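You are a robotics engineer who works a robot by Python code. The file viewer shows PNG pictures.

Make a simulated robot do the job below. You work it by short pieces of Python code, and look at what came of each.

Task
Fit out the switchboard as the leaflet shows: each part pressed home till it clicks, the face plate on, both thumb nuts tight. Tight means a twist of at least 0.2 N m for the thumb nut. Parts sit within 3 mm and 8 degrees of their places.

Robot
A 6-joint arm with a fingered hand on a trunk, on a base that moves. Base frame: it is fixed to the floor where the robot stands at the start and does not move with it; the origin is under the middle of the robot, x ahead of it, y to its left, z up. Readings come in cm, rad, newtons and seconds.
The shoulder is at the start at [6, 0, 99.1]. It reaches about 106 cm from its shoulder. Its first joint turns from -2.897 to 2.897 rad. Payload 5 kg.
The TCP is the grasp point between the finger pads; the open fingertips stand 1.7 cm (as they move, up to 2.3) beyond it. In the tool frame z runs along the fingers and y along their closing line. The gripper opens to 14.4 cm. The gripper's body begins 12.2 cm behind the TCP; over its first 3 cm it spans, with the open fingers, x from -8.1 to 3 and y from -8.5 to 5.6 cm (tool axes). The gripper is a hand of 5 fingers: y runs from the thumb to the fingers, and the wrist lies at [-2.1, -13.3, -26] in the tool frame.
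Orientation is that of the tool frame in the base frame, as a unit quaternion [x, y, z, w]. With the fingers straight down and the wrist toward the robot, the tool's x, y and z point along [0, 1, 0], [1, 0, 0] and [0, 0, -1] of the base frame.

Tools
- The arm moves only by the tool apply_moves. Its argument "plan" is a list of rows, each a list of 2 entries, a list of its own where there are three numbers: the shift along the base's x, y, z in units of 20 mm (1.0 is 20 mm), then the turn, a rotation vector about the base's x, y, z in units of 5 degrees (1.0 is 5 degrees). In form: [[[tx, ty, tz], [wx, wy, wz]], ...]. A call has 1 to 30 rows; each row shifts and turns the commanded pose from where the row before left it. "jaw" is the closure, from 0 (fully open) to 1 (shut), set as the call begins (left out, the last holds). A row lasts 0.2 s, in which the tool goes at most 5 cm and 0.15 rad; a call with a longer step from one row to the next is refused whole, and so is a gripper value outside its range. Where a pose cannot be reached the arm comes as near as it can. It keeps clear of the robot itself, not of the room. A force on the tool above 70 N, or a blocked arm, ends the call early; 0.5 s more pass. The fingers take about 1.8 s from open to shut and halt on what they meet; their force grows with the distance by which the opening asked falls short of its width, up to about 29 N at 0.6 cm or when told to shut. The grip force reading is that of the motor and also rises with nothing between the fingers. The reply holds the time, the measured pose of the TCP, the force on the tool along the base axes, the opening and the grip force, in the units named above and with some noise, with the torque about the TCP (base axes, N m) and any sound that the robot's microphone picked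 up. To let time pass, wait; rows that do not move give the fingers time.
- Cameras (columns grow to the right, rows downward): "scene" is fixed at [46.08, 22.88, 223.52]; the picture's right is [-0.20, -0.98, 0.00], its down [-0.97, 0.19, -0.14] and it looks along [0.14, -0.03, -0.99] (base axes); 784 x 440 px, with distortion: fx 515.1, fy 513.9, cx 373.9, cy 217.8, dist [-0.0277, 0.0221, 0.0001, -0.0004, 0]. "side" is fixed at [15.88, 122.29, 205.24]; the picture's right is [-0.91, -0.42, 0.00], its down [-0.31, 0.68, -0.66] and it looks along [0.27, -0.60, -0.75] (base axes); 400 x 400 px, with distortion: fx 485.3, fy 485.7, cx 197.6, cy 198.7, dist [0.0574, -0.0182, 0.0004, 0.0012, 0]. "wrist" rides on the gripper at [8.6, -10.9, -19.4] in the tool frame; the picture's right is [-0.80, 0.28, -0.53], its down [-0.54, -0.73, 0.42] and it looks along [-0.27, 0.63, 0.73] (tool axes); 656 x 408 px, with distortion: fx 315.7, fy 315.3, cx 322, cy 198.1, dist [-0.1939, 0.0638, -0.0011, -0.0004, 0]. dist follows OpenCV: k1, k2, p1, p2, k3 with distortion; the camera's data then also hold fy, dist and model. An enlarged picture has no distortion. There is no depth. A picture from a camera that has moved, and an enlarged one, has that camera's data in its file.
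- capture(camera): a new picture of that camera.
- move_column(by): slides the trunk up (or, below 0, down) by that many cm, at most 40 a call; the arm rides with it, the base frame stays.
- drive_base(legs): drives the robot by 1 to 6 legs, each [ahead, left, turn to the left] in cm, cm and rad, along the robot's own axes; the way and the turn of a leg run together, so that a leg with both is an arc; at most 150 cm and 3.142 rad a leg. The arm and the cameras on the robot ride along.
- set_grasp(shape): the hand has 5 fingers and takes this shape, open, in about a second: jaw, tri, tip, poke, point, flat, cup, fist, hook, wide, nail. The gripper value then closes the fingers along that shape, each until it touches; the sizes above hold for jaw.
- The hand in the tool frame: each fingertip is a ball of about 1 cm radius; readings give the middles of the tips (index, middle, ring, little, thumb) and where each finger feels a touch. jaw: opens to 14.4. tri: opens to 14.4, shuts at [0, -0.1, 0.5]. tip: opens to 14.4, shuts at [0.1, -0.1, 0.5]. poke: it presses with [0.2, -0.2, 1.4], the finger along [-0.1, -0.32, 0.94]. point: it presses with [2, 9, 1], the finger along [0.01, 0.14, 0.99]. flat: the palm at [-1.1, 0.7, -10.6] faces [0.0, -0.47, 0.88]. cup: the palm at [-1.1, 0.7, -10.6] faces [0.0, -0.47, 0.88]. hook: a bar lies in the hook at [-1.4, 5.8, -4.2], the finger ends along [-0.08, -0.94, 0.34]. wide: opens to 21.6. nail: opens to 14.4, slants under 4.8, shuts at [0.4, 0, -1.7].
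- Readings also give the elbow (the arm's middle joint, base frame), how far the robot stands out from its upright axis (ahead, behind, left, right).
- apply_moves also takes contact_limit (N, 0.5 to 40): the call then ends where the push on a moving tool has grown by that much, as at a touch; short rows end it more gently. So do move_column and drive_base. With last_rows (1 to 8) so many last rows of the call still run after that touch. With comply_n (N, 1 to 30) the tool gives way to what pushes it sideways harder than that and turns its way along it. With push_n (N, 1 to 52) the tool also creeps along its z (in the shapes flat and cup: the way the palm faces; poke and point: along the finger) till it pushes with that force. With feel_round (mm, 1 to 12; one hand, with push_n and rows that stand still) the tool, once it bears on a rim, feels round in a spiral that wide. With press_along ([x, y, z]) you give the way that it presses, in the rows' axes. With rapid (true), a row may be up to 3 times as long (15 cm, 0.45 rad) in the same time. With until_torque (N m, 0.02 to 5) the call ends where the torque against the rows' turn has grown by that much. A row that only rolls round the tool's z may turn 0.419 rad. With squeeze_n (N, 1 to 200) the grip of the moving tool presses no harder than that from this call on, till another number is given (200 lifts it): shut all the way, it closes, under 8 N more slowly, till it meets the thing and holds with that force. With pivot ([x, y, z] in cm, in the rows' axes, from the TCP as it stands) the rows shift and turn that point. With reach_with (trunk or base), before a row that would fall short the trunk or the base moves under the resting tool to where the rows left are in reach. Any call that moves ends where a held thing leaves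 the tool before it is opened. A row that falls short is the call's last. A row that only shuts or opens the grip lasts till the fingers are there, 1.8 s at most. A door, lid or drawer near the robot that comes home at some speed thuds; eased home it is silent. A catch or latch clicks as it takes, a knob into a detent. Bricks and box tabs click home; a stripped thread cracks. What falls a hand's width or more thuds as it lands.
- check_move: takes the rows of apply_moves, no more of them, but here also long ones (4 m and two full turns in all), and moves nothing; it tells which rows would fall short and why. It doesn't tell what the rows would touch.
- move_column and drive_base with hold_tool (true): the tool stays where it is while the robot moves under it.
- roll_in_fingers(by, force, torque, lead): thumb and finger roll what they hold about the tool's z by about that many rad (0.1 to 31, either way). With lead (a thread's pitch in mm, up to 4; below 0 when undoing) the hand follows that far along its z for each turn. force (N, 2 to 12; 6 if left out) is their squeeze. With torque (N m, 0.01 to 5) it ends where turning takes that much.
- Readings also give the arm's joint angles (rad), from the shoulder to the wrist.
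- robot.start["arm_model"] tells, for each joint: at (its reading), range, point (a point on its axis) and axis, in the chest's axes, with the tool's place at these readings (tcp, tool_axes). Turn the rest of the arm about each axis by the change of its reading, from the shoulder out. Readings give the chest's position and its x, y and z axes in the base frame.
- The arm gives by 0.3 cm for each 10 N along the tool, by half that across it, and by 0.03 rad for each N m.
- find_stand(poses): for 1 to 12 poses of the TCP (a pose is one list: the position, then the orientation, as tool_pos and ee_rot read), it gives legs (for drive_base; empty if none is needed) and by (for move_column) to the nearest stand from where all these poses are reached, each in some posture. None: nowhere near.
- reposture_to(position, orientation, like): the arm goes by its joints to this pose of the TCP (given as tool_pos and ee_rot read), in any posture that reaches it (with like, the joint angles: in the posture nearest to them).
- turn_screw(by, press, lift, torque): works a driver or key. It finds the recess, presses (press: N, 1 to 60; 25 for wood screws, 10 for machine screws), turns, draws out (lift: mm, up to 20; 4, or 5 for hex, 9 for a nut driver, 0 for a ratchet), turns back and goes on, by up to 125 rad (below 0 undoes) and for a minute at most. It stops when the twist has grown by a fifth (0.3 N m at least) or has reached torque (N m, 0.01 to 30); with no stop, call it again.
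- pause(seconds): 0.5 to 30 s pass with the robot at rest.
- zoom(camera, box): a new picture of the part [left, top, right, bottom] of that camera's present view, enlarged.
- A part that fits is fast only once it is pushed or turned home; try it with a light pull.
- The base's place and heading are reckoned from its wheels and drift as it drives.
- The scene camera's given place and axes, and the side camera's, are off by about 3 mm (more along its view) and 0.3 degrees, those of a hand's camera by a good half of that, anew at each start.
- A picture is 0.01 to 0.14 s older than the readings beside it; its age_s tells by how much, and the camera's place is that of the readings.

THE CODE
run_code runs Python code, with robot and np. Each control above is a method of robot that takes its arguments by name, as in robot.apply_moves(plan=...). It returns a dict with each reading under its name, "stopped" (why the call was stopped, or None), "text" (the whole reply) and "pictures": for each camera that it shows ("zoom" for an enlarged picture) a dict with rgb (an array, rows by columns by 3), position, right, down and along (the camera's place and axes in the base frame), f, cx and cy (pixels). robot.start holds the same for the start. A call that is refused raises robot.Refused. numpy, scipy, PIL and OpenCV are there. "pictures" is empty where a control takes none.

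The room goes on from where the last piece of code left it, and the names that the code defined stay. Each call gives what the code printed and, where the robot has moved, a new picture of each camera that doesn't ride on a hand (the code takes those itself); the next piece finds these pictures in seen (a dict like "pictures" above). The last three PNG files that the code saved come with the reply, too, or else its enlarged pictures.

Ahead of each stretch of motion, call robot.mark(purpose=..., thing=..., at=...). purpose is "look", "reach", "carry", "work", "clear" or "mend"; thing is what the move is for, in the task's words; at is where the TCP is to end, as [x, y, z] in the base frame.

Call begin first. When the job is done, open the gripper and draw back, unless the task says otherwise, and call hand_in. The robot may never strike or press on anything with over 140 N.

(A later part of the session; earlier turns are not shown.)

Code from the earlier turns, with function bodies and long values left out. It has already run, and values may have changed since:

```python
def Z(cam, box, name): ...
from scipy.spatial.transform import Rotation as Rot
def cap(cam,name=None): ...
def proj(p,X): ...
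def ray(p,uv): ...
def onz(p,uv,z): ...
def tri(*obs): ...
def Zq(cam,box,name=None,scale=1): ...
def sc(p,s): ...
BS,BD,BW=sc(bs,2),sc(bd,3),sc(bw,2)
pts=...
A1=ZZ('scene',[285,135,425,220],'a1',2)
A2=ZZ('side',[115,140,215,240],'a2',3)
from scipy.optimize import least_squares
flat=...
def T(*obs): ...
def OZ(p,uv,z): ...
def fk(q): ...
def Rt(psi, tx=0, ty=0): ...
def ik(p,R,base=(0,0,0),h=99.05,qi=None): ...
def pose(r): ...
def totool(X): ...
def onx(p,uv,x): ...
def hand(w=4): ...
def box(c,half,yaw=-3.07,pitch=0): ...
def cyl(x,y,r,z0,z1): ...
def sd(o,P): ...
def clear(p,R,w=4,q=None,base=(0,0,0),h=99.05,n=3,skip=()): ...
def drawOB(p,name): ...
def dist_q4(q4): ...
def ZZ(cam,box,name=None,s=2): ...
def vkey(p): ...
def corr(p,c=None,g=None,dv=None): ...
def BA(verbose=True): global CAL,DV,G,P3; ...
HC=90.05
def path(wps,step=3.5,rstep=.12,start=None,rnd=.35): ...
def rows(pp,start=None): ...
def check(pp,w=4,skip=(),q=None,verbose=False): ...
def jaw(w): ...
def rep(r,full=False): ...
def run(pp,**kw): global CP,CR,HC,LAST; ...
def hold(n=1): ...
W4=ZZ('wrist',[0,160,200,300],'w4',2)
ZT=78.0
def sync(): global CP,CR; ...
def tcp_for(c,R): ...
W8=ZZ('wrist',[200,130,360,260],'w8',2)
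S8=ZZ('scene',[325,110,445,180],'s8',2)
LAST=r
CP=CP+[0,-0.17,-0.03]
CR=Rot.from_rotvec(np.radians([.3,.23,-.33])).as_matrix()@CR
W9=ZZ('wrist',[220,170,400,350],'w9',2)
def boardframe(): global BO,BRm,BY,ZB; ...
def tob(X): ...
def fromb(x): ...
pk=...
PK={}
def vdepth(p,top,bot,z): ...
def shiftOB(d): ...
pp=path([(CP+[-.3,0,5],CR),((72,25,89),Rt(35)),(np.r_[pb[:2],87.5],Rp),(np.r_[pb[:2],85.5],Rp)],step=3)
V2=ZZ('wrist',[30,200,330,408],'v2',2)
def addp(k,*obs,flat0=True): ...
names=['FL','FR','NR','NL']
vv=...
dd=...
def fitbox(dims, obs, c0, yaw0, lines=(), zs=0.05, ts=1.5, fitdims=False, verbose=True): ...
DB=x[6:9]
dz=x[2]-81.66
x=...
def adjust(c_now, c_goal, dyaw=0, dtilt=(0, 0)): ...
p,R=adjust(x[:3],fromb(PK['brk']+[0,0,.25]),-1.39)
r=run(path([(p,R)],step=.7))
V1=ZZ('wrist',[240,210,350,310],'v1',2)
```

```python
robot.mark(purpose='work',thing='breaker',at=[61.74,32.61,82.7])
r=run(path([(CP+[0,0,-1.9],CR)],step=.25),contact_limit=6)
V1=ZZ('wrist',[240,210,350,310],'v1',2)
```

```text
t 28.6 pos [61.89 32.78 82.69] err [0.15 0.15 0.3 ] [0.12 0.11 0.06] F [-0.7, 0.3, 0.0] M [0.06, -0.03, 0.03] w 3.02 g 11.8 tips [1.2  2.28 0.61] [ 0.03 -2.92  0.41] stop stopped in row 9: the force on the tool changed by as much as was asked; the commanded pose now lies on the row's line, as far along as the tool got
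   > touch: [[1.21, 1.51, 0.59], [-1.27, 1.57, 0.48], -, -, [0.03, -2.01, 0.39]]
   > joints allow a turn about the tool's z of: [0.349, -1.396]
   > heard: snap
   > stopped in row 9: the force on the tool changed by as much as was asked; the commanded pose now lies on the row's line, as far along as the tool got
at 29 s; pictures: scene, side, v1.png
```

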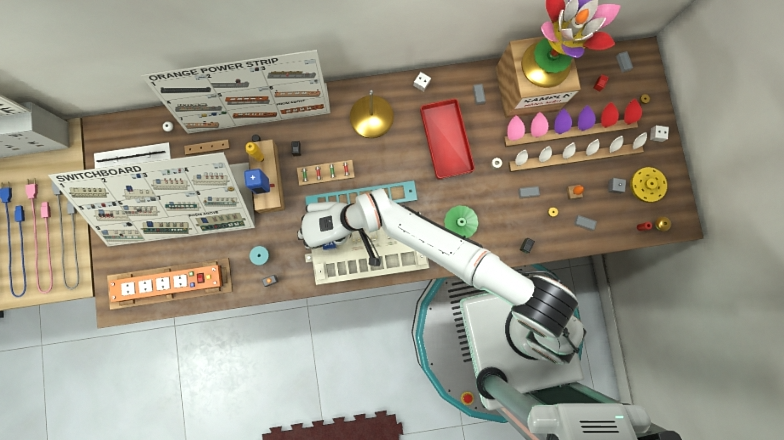

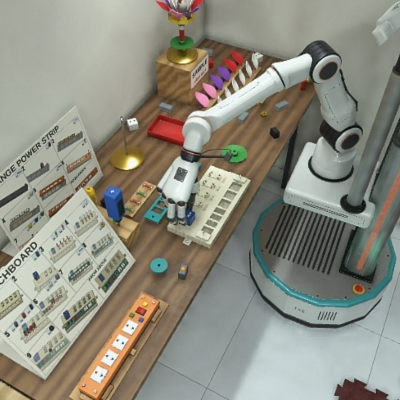

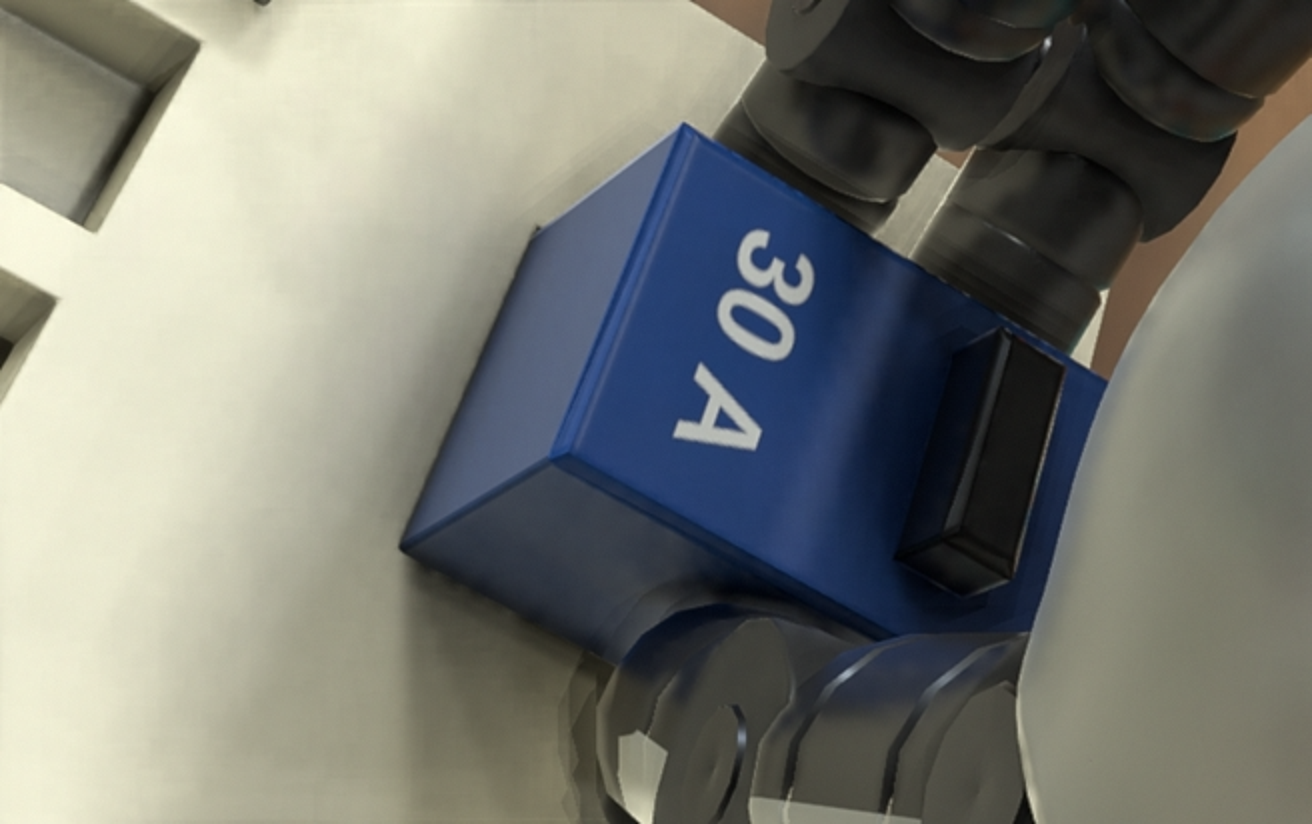

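```python
r=run(path([(CP+[0,0,.25],CR)],step=.1)+[(CP+[0,0,.25],CR)]*2,contact_limit=4)
V2=ZZ('wrist',[240,210,350,310],'v1',1)
print(tob(OZ(V1,(553,459),ZB+3.0)),tob(OZ(V2,(553/2,459/2),ZB+3.0)))
```

```text
t 30.0 pos [61.86 32.78 82.72] err [-0.03  0.   -0.22] [0. 0. 0.] F [1.9, -0.1, -3.6] M [0.05, -0.04, -0.02] w 3.01 g 11.6 tips [1.2  2.28 0.61] [ 0.03 -2.92  0.41] stop stopped in row 5: the force on the tool changed by as much as was asked; the commanded pose now lies on the row's line, as far along as the tool got
   > mean force: [2.07, 0.4, -3.86]
   > touch: [[1.2, 1.53, 0.6], [-1.31, 1.58, 0.49], -, -, [0.04, -1.96, 0.41]]
   > joints allow a turn about the tool's z of: [0.349, -1.396]
   > stopped in row 5: the force on the tool changed by as much as was asked; the commanded pose now lies on the row's line, as far along as the tool got
[1.1  8.79 3.  ] [1.08 8.81 3.  ]
at 30 s; pictures: scene, side, v1.png
```

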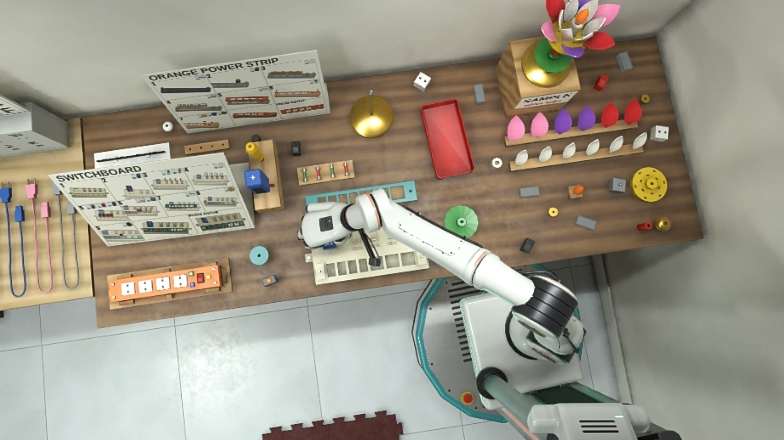

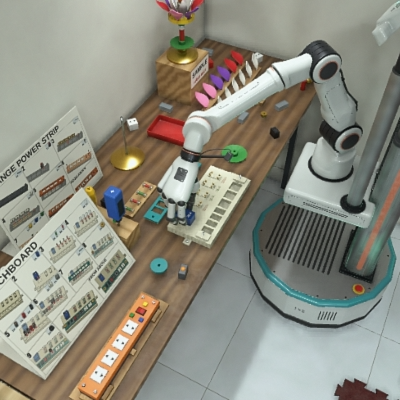

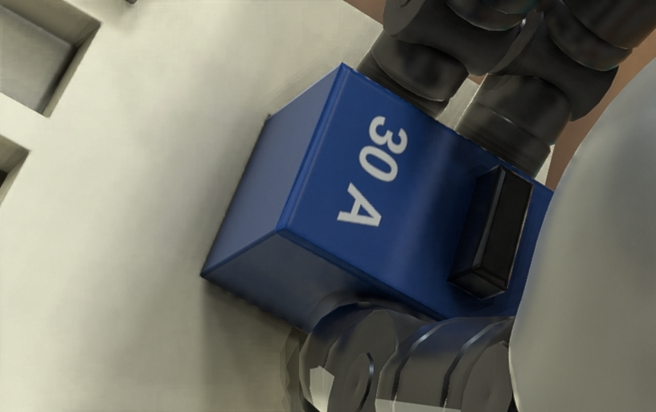

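```python
CP=np.array([61.74,32.63,82.8])
def run(pp,**kw):
    global CP,CR,LAST,HC
    r=None
    for i in range(0,len(pp),30):
        c=pp[i:i+30]; p0=CP.copy()
        r=robot.apply_moves(plan=rows(c),**kw); LAST=r
        CP,CR=c[-1]; CP=np.array(CP); HC=r['chest position'][2]
        if r['stopped'] and 'lies on the row' in r['stopped']:
            m=np.array(r['tool_pos']); Ps=[p0]+[a for a,b in c]; best=(1e9,)
            for j in range(len(c)):
                d=Ps[j+1]-Ps[j]; t=np.clip((m-Ps[j])@d/max(d@d,1e-9),0,1); x=Ps[j]+t*d
                if np.linalg.norm(x-m)<best[0]: best=(np.linalg.norm(x-m),x,c[j][1])
            CP,CR=best[1],best[2]; rep(r); break
        rep(r)
        if r['stopped'] or 'push_n' in kw or 'comply_n' in kw:
            if 'push_n' in kw and not r['stopped'] and 'feel_round' not in kw and 'comply_n' not in kw:
                d=np.array(kw.get('press_along',CR[:,2]),float); CP=CP+d*((pose(r)[0]-CP)@d)
            else: CP,CR=pose(r)
        if r['stopped']: break
    return r
def rep(r,full=False):
    p,R=pose(r); e=p-CP; a=np.degrees(Rot.from_matrix(R@CR.T).as_rotvec())
    ft=np.array(r['fingertips'])
    print('t',r['clock'],'pos',p,'err',e,a,'F',r['wrist_force'],'M',r['moment'],'w',r['width'],'g',r['grip_force'],'tips',ft[0],ft[4])
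    known=('clock','tool_pos','ee_rot','wrist_force','moment','width','grip_force','shape','fingertips','joint angles','elbow','trunk travel','robot x','stands out','chest position','chest axes','joints allow')
    for l in r['text'].split('\n'):
        if full or not l.startswith(known): print('   >',l[:260])
robot.mark(purpose='clear',thing='breaker',at=[64,32,89])
r=run(hold(1),jaw=jaw(5.0))
r=run(path([(CP+[0,0,3.5],CR),(CP+[3,-.5,6.5],CR)],step=2.5))
FU={}
for k,o in {1:[(A1,(261,414)),(A2,(162,826))],2:[(A1,(403,393)),(W4,(350,330)),(A2,(237,733))],3:[(A1,(547,372)),(W4,(699,423)),(A2,(312,643))],4:[(A1,(691,351)),(W4,(1003,503)),(A2,(385,550))]}.items():
    FU[k]=T(*o); print(k,FU[k])
print(P3['rackFR'],P3['rackNR'])
robot.mark(purpose='reach',thing='red fuse',at=[float(v) for v in FU[2]])
r=robot.set_grasp(shape='nail'); LAST=r; rep(r); print(r['fingertips'])
w=cap('wrist','w')
```

```text
t 31.7 pos [61.85 32.8  82.74] err [ 0.11  0.17 -0.06] [0. 0. 0.] F [0.0, 0.5, 0.5] M [-0.01, -0.03, -0.02] w 4.94 g 0.1 tips [1.22 3.53 0.61] [-0.01 -3.7   0.47]
   > mean force: [0.51, -0.16, -0.35]
t 33.2 pos [64.73 32.22 89.12] err [-0.01  0.09 -0.18] [-0.11  0.    0.  ] F [-0.1, 0.1, 0.7] M [0.0, 0.02, 0.01] w 4.94 g 0.1 tips [1.22 3.53 0.61] [-0.01 -3.7   0.47]
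1 [81.4  35.92 79.58]
2 [81.17 32.   79.56]
3 [80.96 28.03 79.49]
4 [80.71 24.03 79.62]
[83.07 21.88 79.05] [77.93 22.14 79.01]
t 34.1 pos [64.68 32.23 89.14] err [-0.06  0.1  -0.16] [0. 0. 0.] F [-0.2, -0.1, 0.4] M [0.01, 0.02, 0.04] w 13.86 g 0.0 tips [0.25 8.24 0.43] [ 0.   -8.26  0.3 ]
[[0.25, 8.24, 0.43], [-1.3, -0.72, -6.08], [-3.45, -1.03, -7.88], [-5.21, -1.22, -8.79], [0.0, -8.26, 0.3]]
at 34 s; pictures: scene, side, w.png
```

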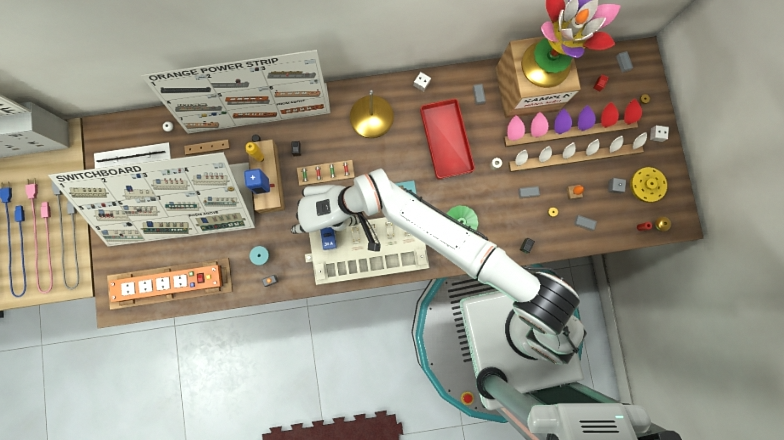

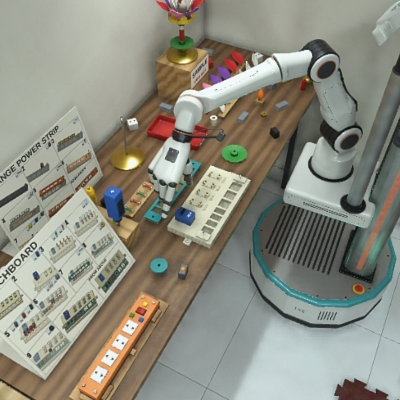

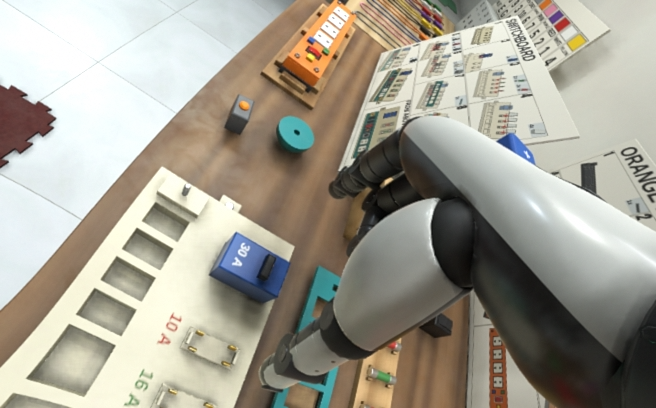

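```python
V3=ZZ('wrist',[165,310,255,380],'v3',2)
Rf=Rt(BY+90)
for k in FU: FU[k][2]=79.55
pp=path([(FU[2]+[-5,0,7],Rf),(FU[2]+[0,0,3.0],Rf)],step=2.5)
check(pp,2.1)
r=run(pp,jaw=jaw(2.1)); print(r['fingertips'])
V1=ZZ('wrist',[250,200,400,340],'v1',2)
D1=ZZ('side',[115,160,170,215],'d1',2)
```

```text
rows 9 ikerr 0.00 maxdq 0.08 min|q6| 1.04 qend [-0.59  0.8   0.94  0.24  1.24 -1.47] [(4.7, 'bluetrig', 'curl', (77, 32, 86)), (4.8, 'table', 'idx', (81, 32, 83)), (5.0, 'stand', 'curl', (81, 32, 83)), (6.0, 'blue', 'curl', (79, 32, 85))]
t 36.4 pos [81.29 32.07 82.36] err [ 0.12  0.07 -0.19] [ 0.23 -0.01  0.05] F [0.0, 0.4, -0.2] M [0.0, -0.03, 0.04] w 2.52 g 0.7 tips [ 0.32  2.28 -1.71] [ 0.32 -2.46 -1.82]
[[0.32, 2.28, -1.71], [-1.19, -0.49, -6.71], [-3.45, -1.03, -7.88], [-5.21, -1.22, -8.79], [0.32, -2.46, -1.82]]
at 36 s; pictures: scene, side, v3.png, v1.png, d1.png
```

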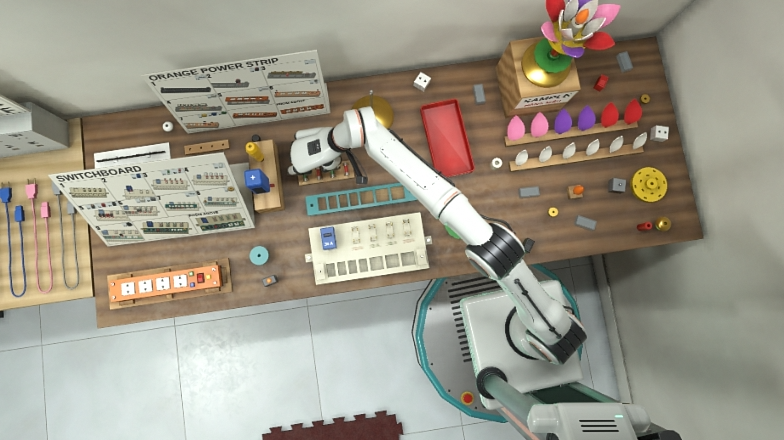

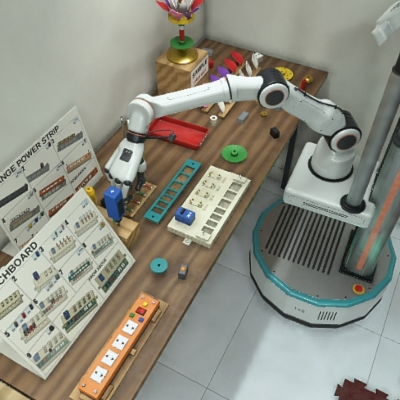

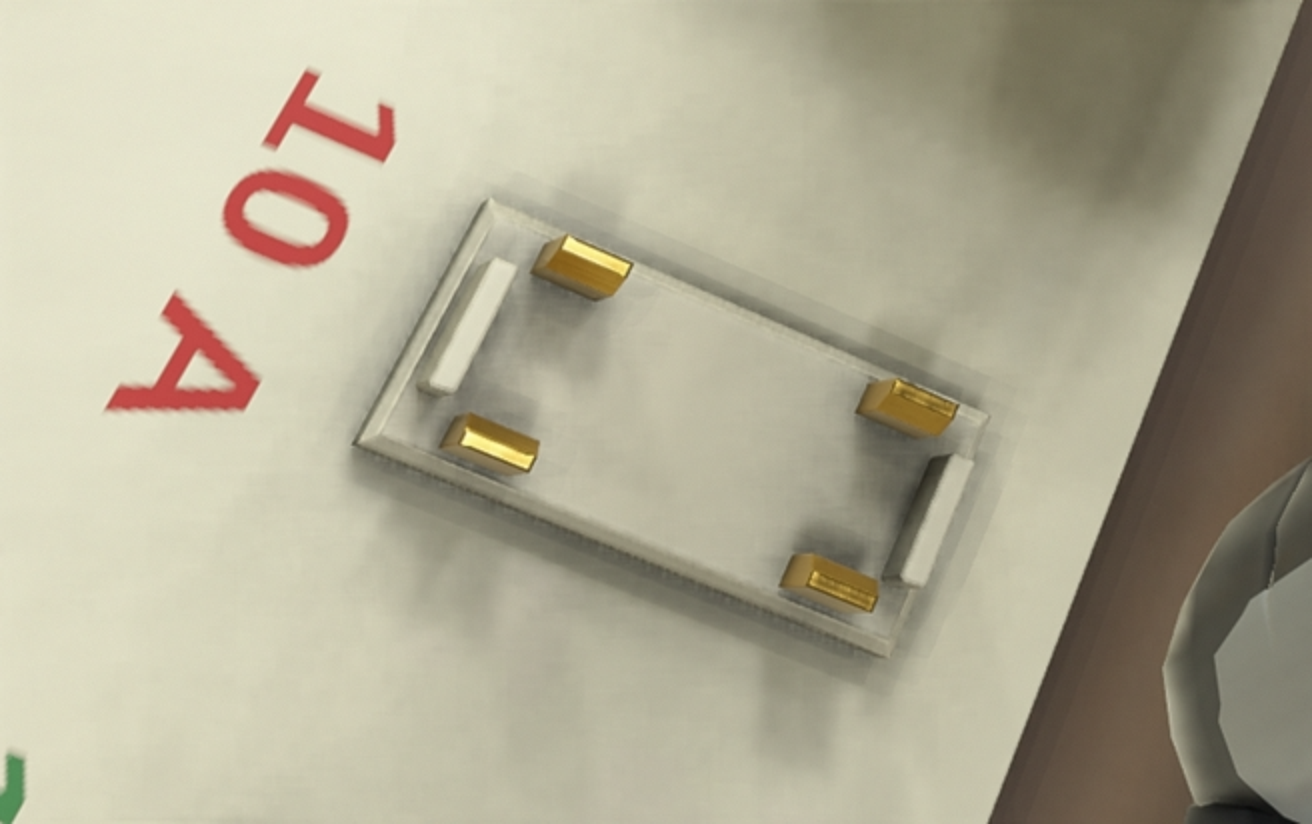

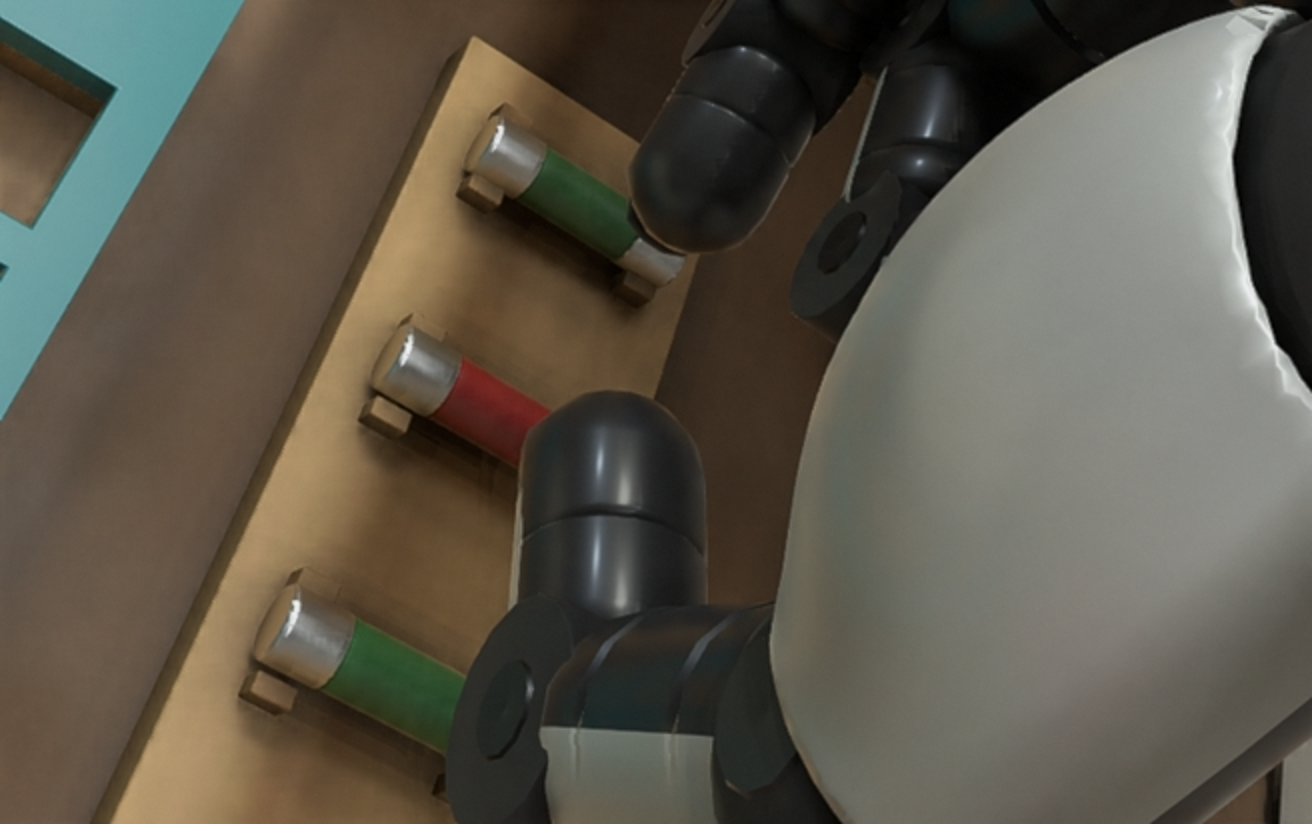

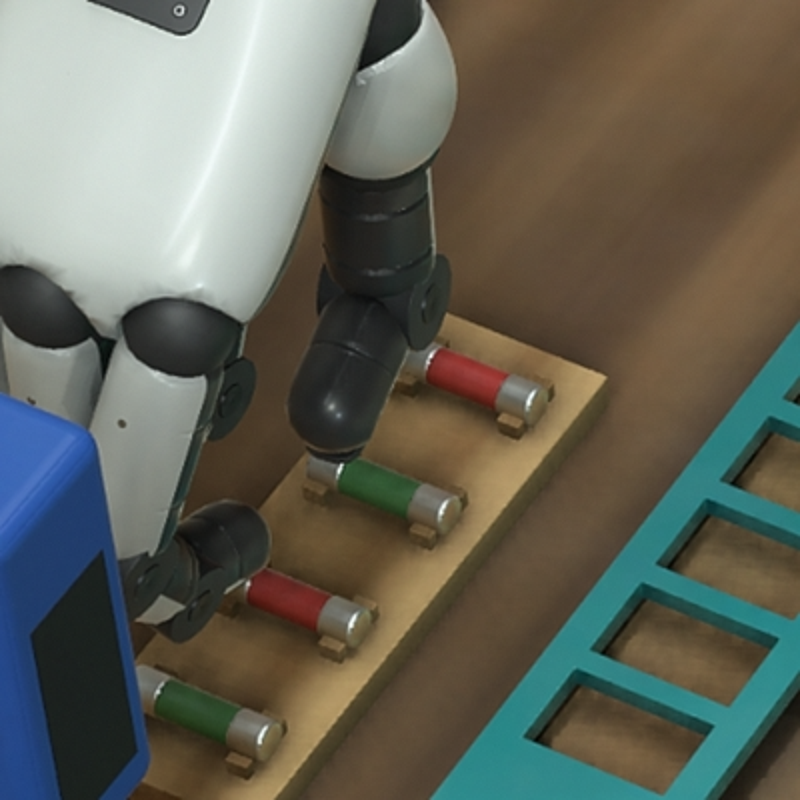

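```python
tp,tR=pose(LAST)
print('thumb IP hub',totool(T((V1,(505,710)),(D1,(428,303)))),'mid DIP hub',totool(T((V1,(843,242)),(D1,(232,398)))))
print('thumb nail',onx(D1,(335,458),.32),'idx DIP hub',onx(D1,(207,607),1.2),'idx PIP hub',onx(D1,(143,577),1.5))
for i in (0,4): X=tp+tR@np.array(LAST['fingertips'][i]); print(proj(corr(V1),X),proj(corr(D1),X),V1['f']/((X-V1['position'])@V1['along']))
V4=ZZ('wrist',[300,130,440,270],'v4',2)
print('fuse2 band',OZ(V1,(447,388),79.55),'fuse3',OZ(V1,(339,656),79.55),'fuse1',OZ(V1,(533,175),79.55),FU)
for n,u,z in [('NL',(490,199),.25),('NR',(360,441),.25),('FL',(990,417),.25),('FR',(889,655),.25),('clipNL',(592,253),.95),('clipNR',(497,445),.95),('clipFL',(926,395),.95),('clipFR',(841,588),.95),('endN',(473,324),.7),('endF',(937,520),.7)]:
    print(n,tob(OZ(V3,u,ZB+z))-PK['f1'])
print('clip',tob(T((V3,(592,253)),(BD,(480,579)))),tob(T((V3,(497,445)),(BD,(504,540)))),tob(T((V3,(926,395)),(BD,(377,538)))),tob(T((V3,(841,588)),(BD,(402,499)))))
print('plate',tob(T((V3,(490,199)),(BD,(503,620)))),tob(T((V3,(360,441)),(BD,(538,572)))),'end',tob(T((V3,(473,324)),(BD,(515,573)))))
```

```text
thumb IP hub [ 1.16 -5.5  -2.76] mid DIP hub [-0.19  0.52 -4.61]
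thumb nail [ 0.32 -2.28 -0.08] idx DIP hub [ 1.2   4.22 -1.85] idx PIP hub [ 1.5   6.57 -5.42]
[[707.96 183.09]] [[221.58 540.92]] 74.40453419728391
[[609.73 497.85]] [[332.11 402.89]] 85.43860031436363
fuse2 band [80.17 32.08 79.55] fuse3 [79.95 28.04 79.55] fuse1 [80.38 35.98 79.55] {1: array([81.4 , 35.92, 79.55]), 2: array([81.17, 32.  , 79.55]), 3: array([80.96, 28.03, 79.55]), 4: array([80.71, 24.03, 79.55])}
NL [-2.44  1.02  0.05]
NR [-2.44 -0.88  0.05]
FL [2.29 1.01 0.05]
FR [ 2.26 -0.88  0.05]
clipNL [-1.6   0.85  0.75]
clipNR [-1.58 -0.63  0.75]
clipFL [1.48 0.86 0.75]
clipFR [ 1.46 -0.64  0.75]
endN [-2.15  0.1   0.5 ]
endF [2.07 0.09 0.5 ]
clip [2.48 3.78 1.3 ] [2.52 2.33 1.32] [5.5  3.79 1.3 ] [5.52 2.3  1.3 ]
plate [1.69 4.   0.33] [1.67 2.1  0.29] end [1.9  3.02 1.09]
at 36 s; pictures: v4.png
```

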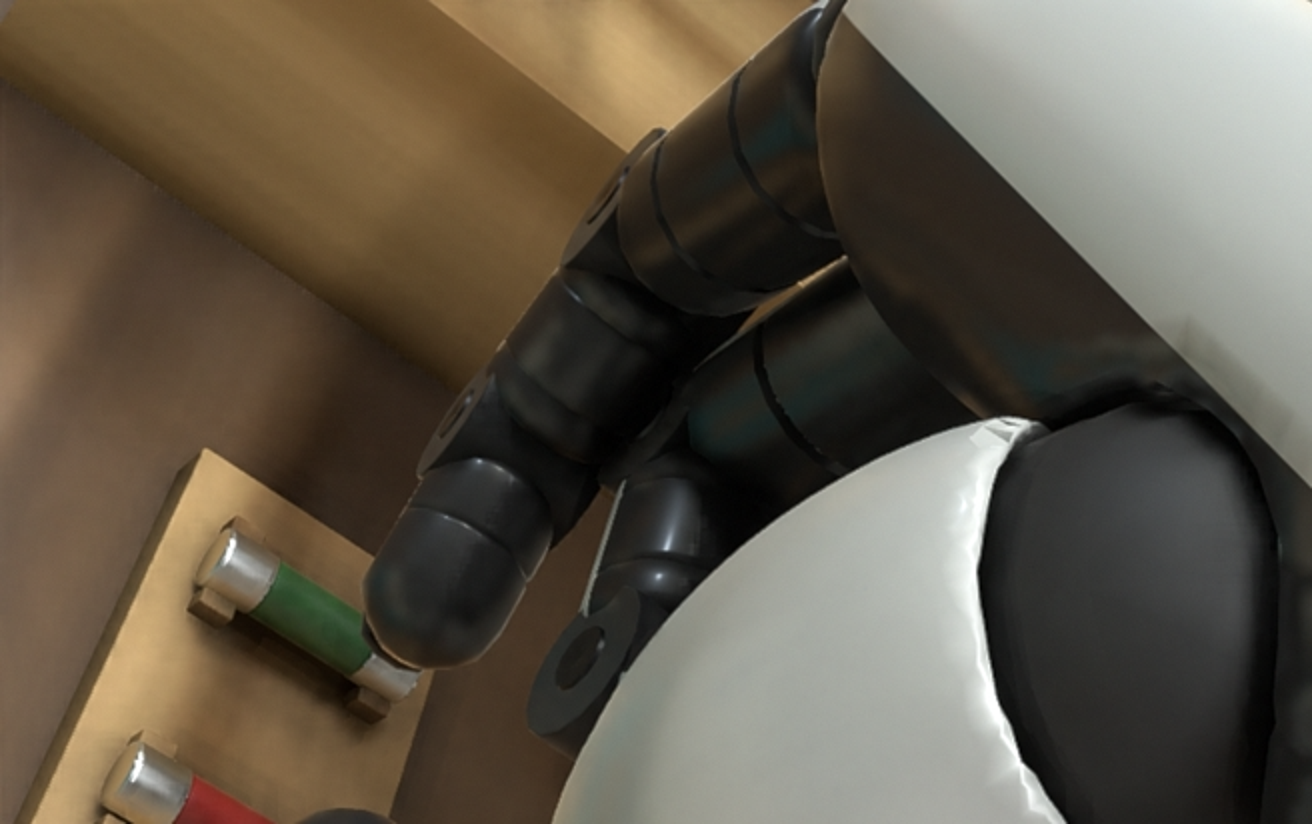

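```python
r=robot.set_grasp(shape='tip'); LAST=r; rep(r)
g=FU[2]+[0,0.04,0]
p=tcp_for(g,Rf); p[2]=81.9
r=run(path([(p,Rf)],step=.07),jaw=jaw(1.9))
V1=ZZ('wrist',[260,210,380,320],'v1',2)
D1=ZZ('side',[115,160,170,215],'d1',2)
tp,tR=pose(LAST)
for i in (0,4): X=tp+tR@np.array(LAST['fingertips'][i]); print(X,proj(corr(V1),X),proj(corr(D1),X),V1['f']/((X-V1['position'])@V1['along']))
```

```text
t 37.3 pos [81.28 32.08 82.34] err [ 0.11  0.08 -0.21] [ 0.23 -0.12  0.05] F [-1.0, 0.2, -0.4] M [0.0, 0.0, 0.0] w 13.43 g 0.0 tips [0.01 7.59 0.67] [ 0.11 -8.    0.39]
t 41.5 pos [81.2  32.26 81.83] err [-0.    0.09 -0.07] [ 0.23 -0.12  0.05] F [-1.4, -0.7, -0.5] M [-0.05, 0.01, -0.02] w 1.76 g 0.2 tips [0.09 2.   0.57] [ 0.05 -1.94  0.34]
[81.22 34.26 81.27] [[657.56 254.46]] [[231.82 616.26]] 90.82409858149097
[81.05 30.33 81.48] [[560.17 573.63]] [[320.61 497.22]] 101.53082308260618
at 42 s; pictures: scene, side, v1.png, d1.png
```

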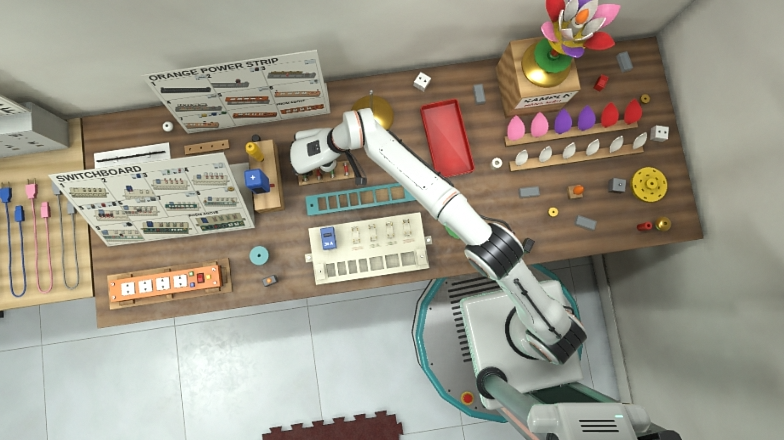

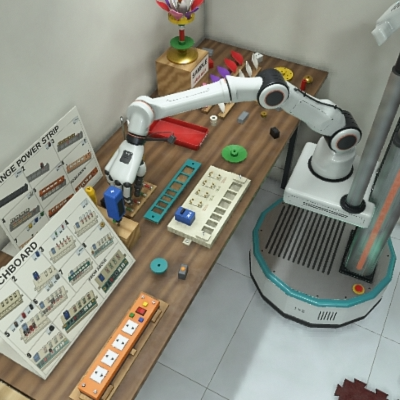

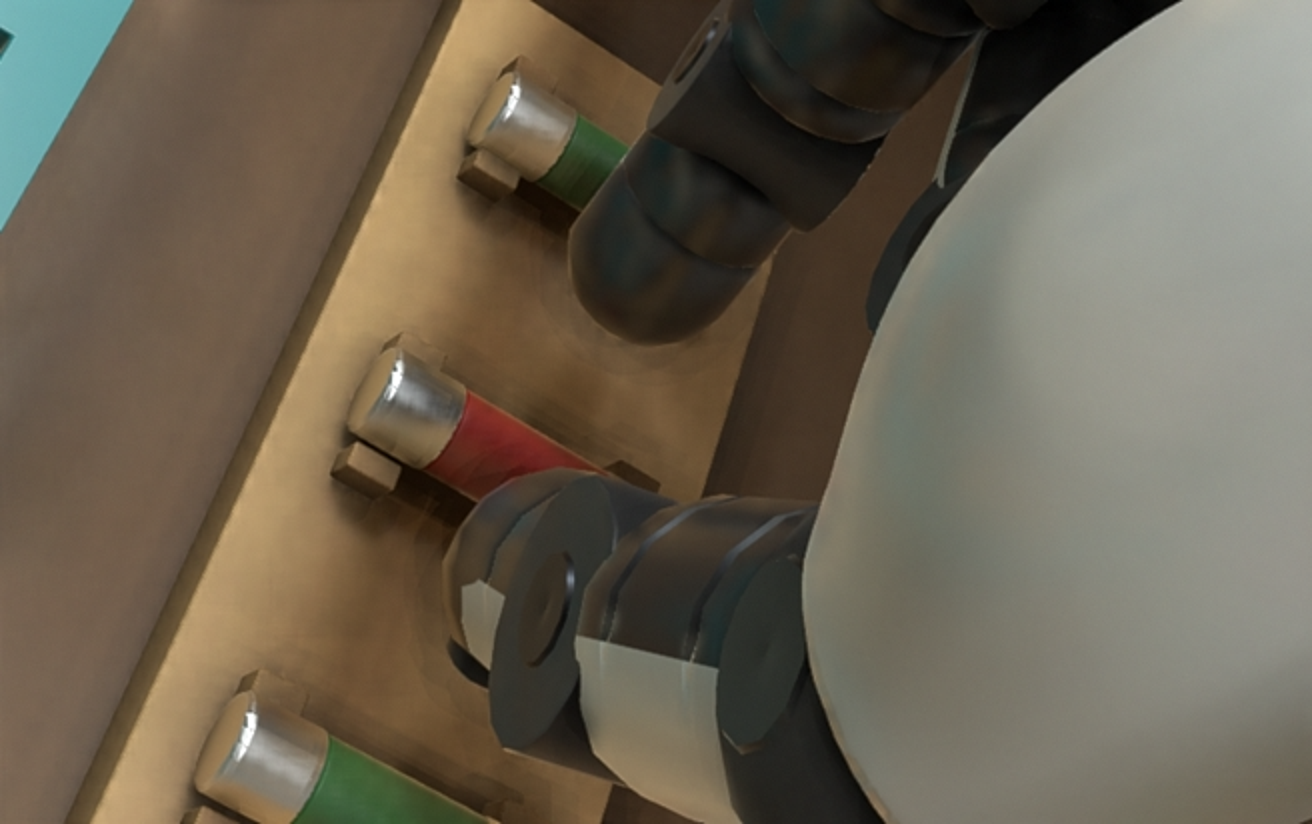

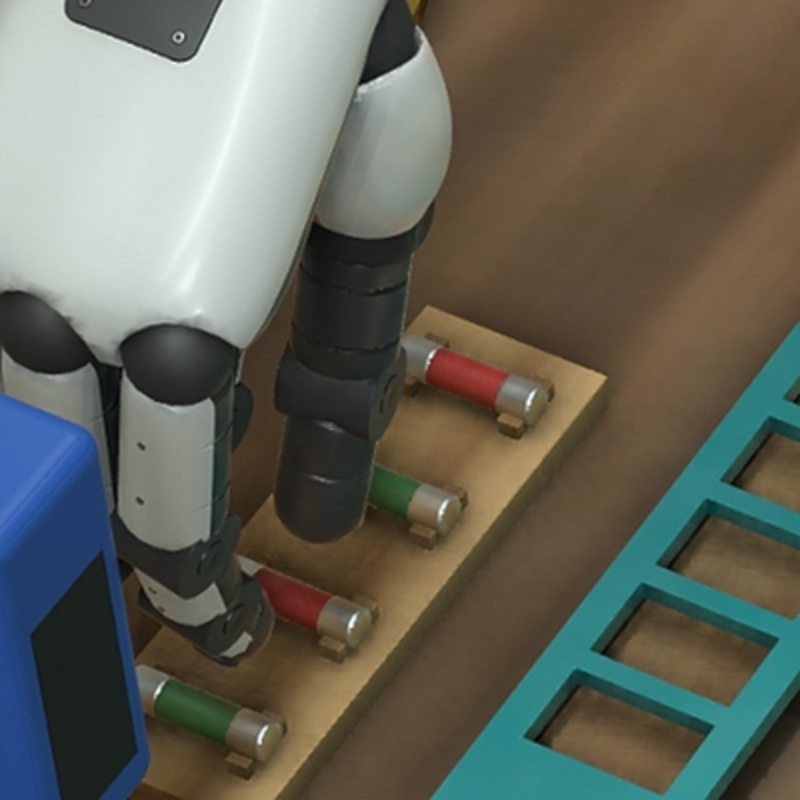

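```python
r=run(path([(CP+[0,-.06,-1.6],CR)],step=.2),contact_limit=2)
print(CP)
r=run([(CP+[0,0,.05],CR)],jaw=1,squeeze_n=5)
V1=ZZ('wrist',[260,210,380,320],'v1',2)
D1=ZZ('side',[115,160,170,215],'d1',2)
```

```text
t 43.6 pos [81.13 32.25 80.8 ] err [-0.07  0.12 -0.  ] [ 0.23 -0.12  0.05] F [0.6, -0.8, -0.1] M [-0.01, 0.0, -0.01] w 1.96 g 0.0 tips [0.07 1.94 0.6 ] [ 0.05 -1.94  0.34]
   > stopped in row 8: the force on the tool changed by as much as was asked; the commanded pose now lies on the row's line, as far along as the tool got
[81.2  32.13 80.8 ]
t 44.5 pos [81.13 32.22 80.86] err [-0.07  0.09  0.01] [ 0.23 -0.12  0.05] F [0.6, -0.3, 0.4] M [0.02, -0.01, 0.01] w 0.2 g 2.3 tips [0.21 0.94 0.64] [ 0.01 -1.61  0.53]
at 45 s; pictures: scene, side, v1.png, d1.png
```

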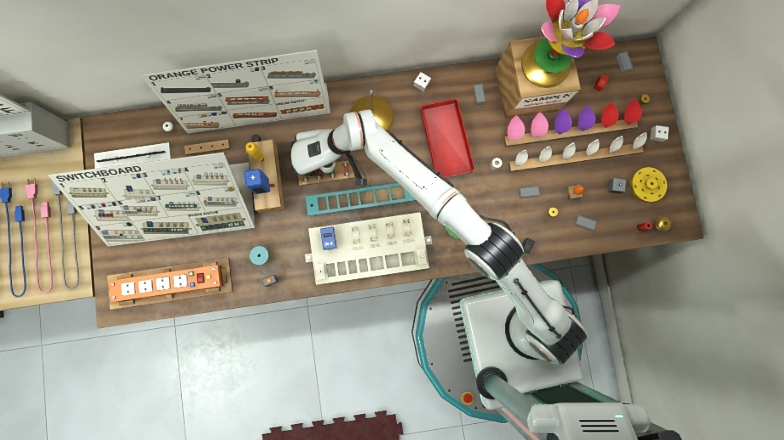

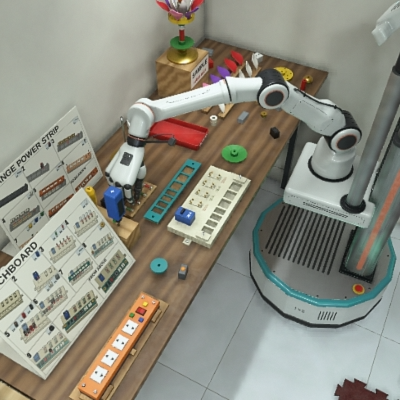

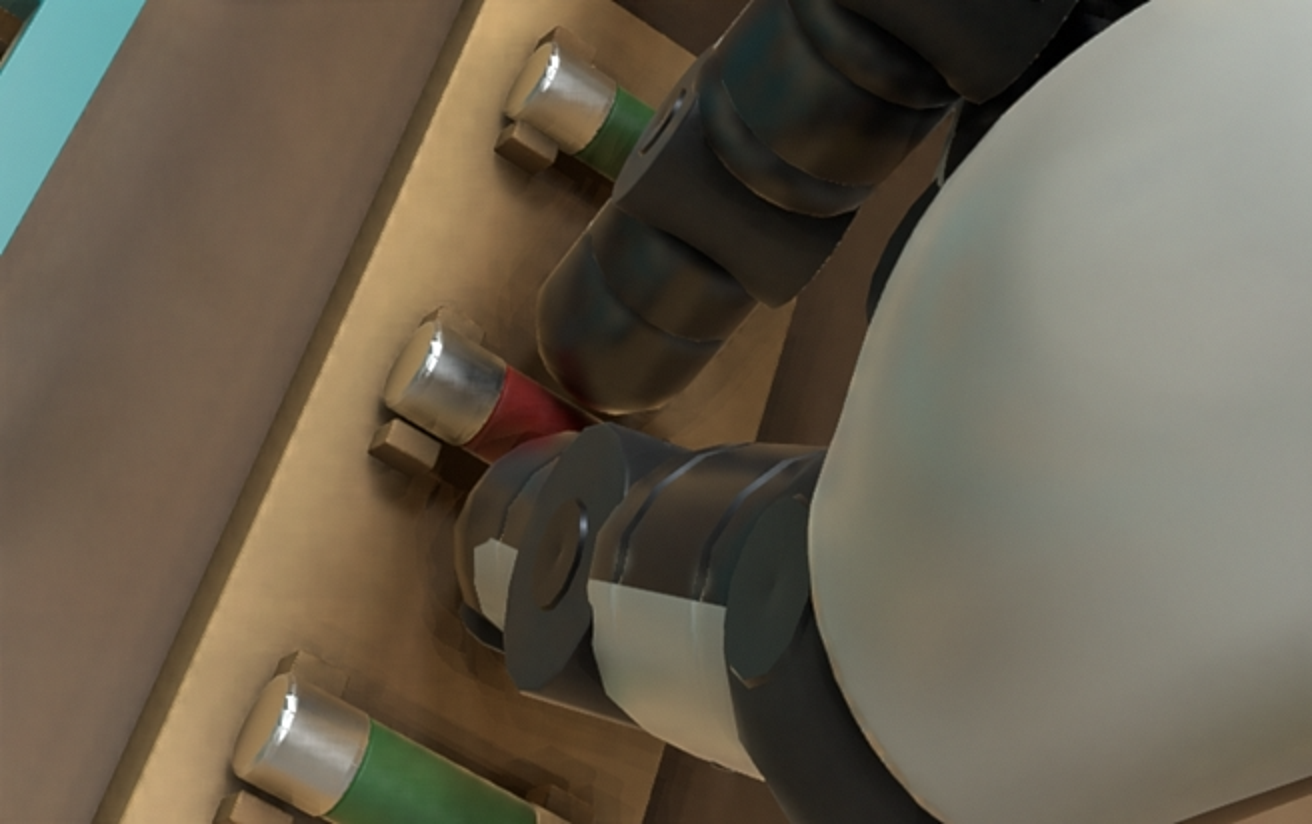

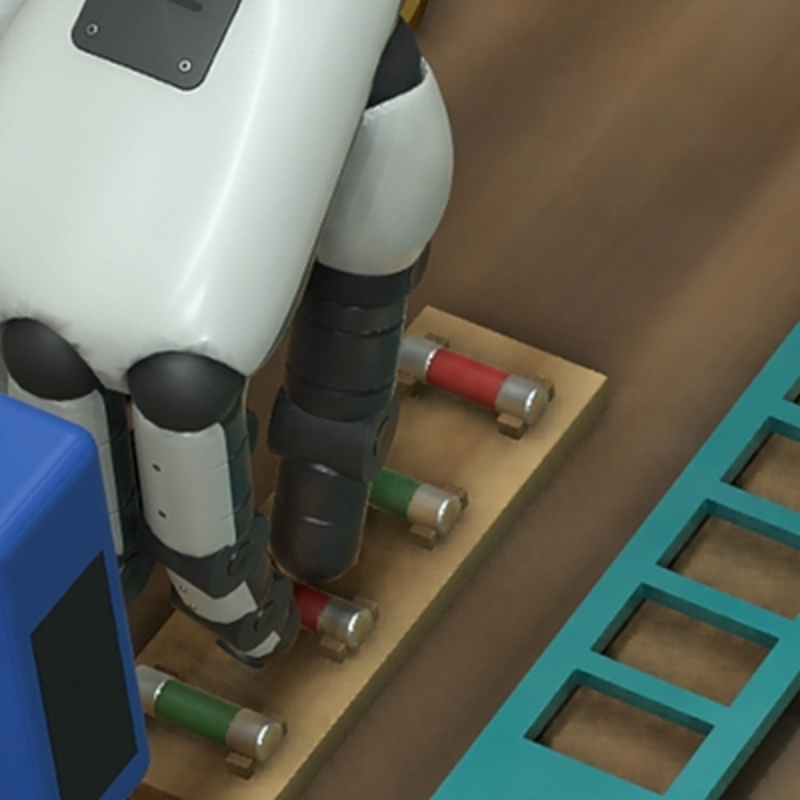

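```python
r=run(hold(3))
V1=ZZ('wrist',[270,230,350,300],'v1',2)
```

```text
t 45.6 pos [81.13 32.18 81.1 ] err [-0.07  0.05  0.25] [ 0.23 -0.12  0.05] F [0.9, -1.1, 4.9] M [-0.02, 0.0, 0.04] w 0.01 g 4.6 tips [0.29 0.51 0.49] [ 0.12 -1.14  0.42]
   > mean force: [0.14, -0.86, 2.91]
   > touch: [[0.16, 0.01, 0.99], -, -, -, [0.15, -0.51, 1.03]]
at 46 s; pictures: scene, side, v1.png
```

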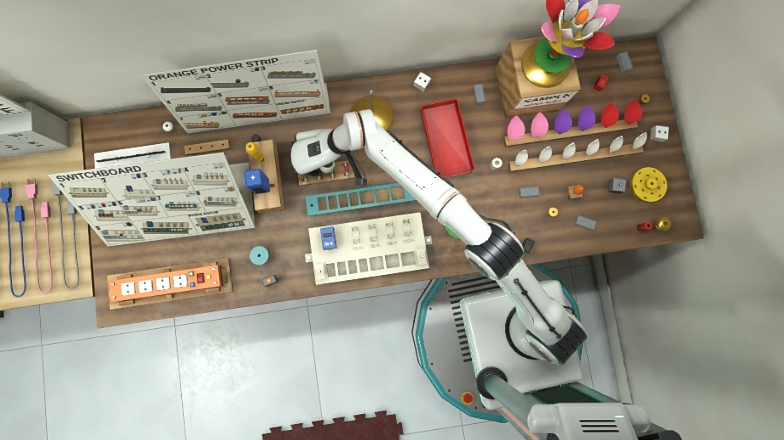

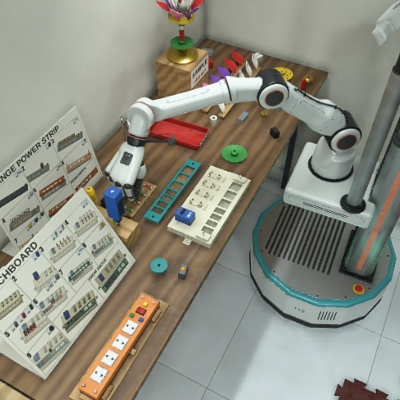

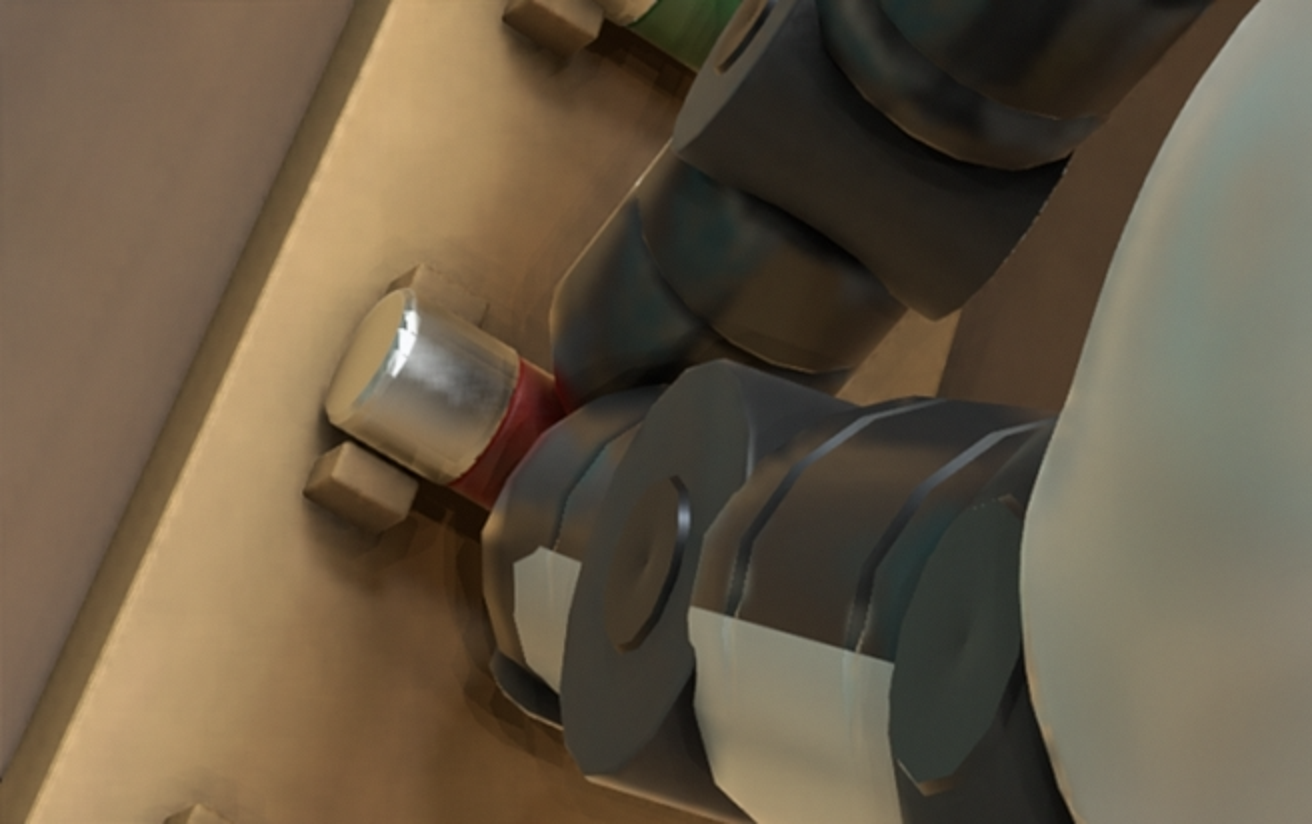

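```python
robot.mark(purpose='mend',thing='red fuse',at=[81.2,32.15,80.5])
r=run(hold(1),jaw=jaw(1.9))
r=run(hold(6),push_n=4)
V1=ZZ('wrist',[270,210,370,300],'v1',2)
```

```text
t 47.8 pos [81.08 32.19 81.12] err [-0.12  0.06  0.27] [ 0.23 -0.12  0.05] F [0.3, -0.2, 0.1] M [0.02, -0.02, -0.01] w 1.96 g 0.1 tips [0.17 1.93 0.57] [ 0.03 -2.2   0.39]
   > mean force: [0.07, -0.53, 0.46]
t 49.2 pos [81.26 32.31 80.67] err [ 0.06  0.18 -0.18] [ 0.23 -0.12  0.05] F [0.5, -1.1, 4.8] M [-0.11, 0.01, 0.02] w 2.06 g 0.1 tips [0.17 1.86 0.42] [ 0.02 -2.11  0.38]
   > mean force: [-0.11, -0.05, 1.79]
   > touch: [[0.45, 2.1, 1.79], -, -, -, [0.51, -2.58, 1.82]]
at 49 s; pictures: scene, side, v1.png
```

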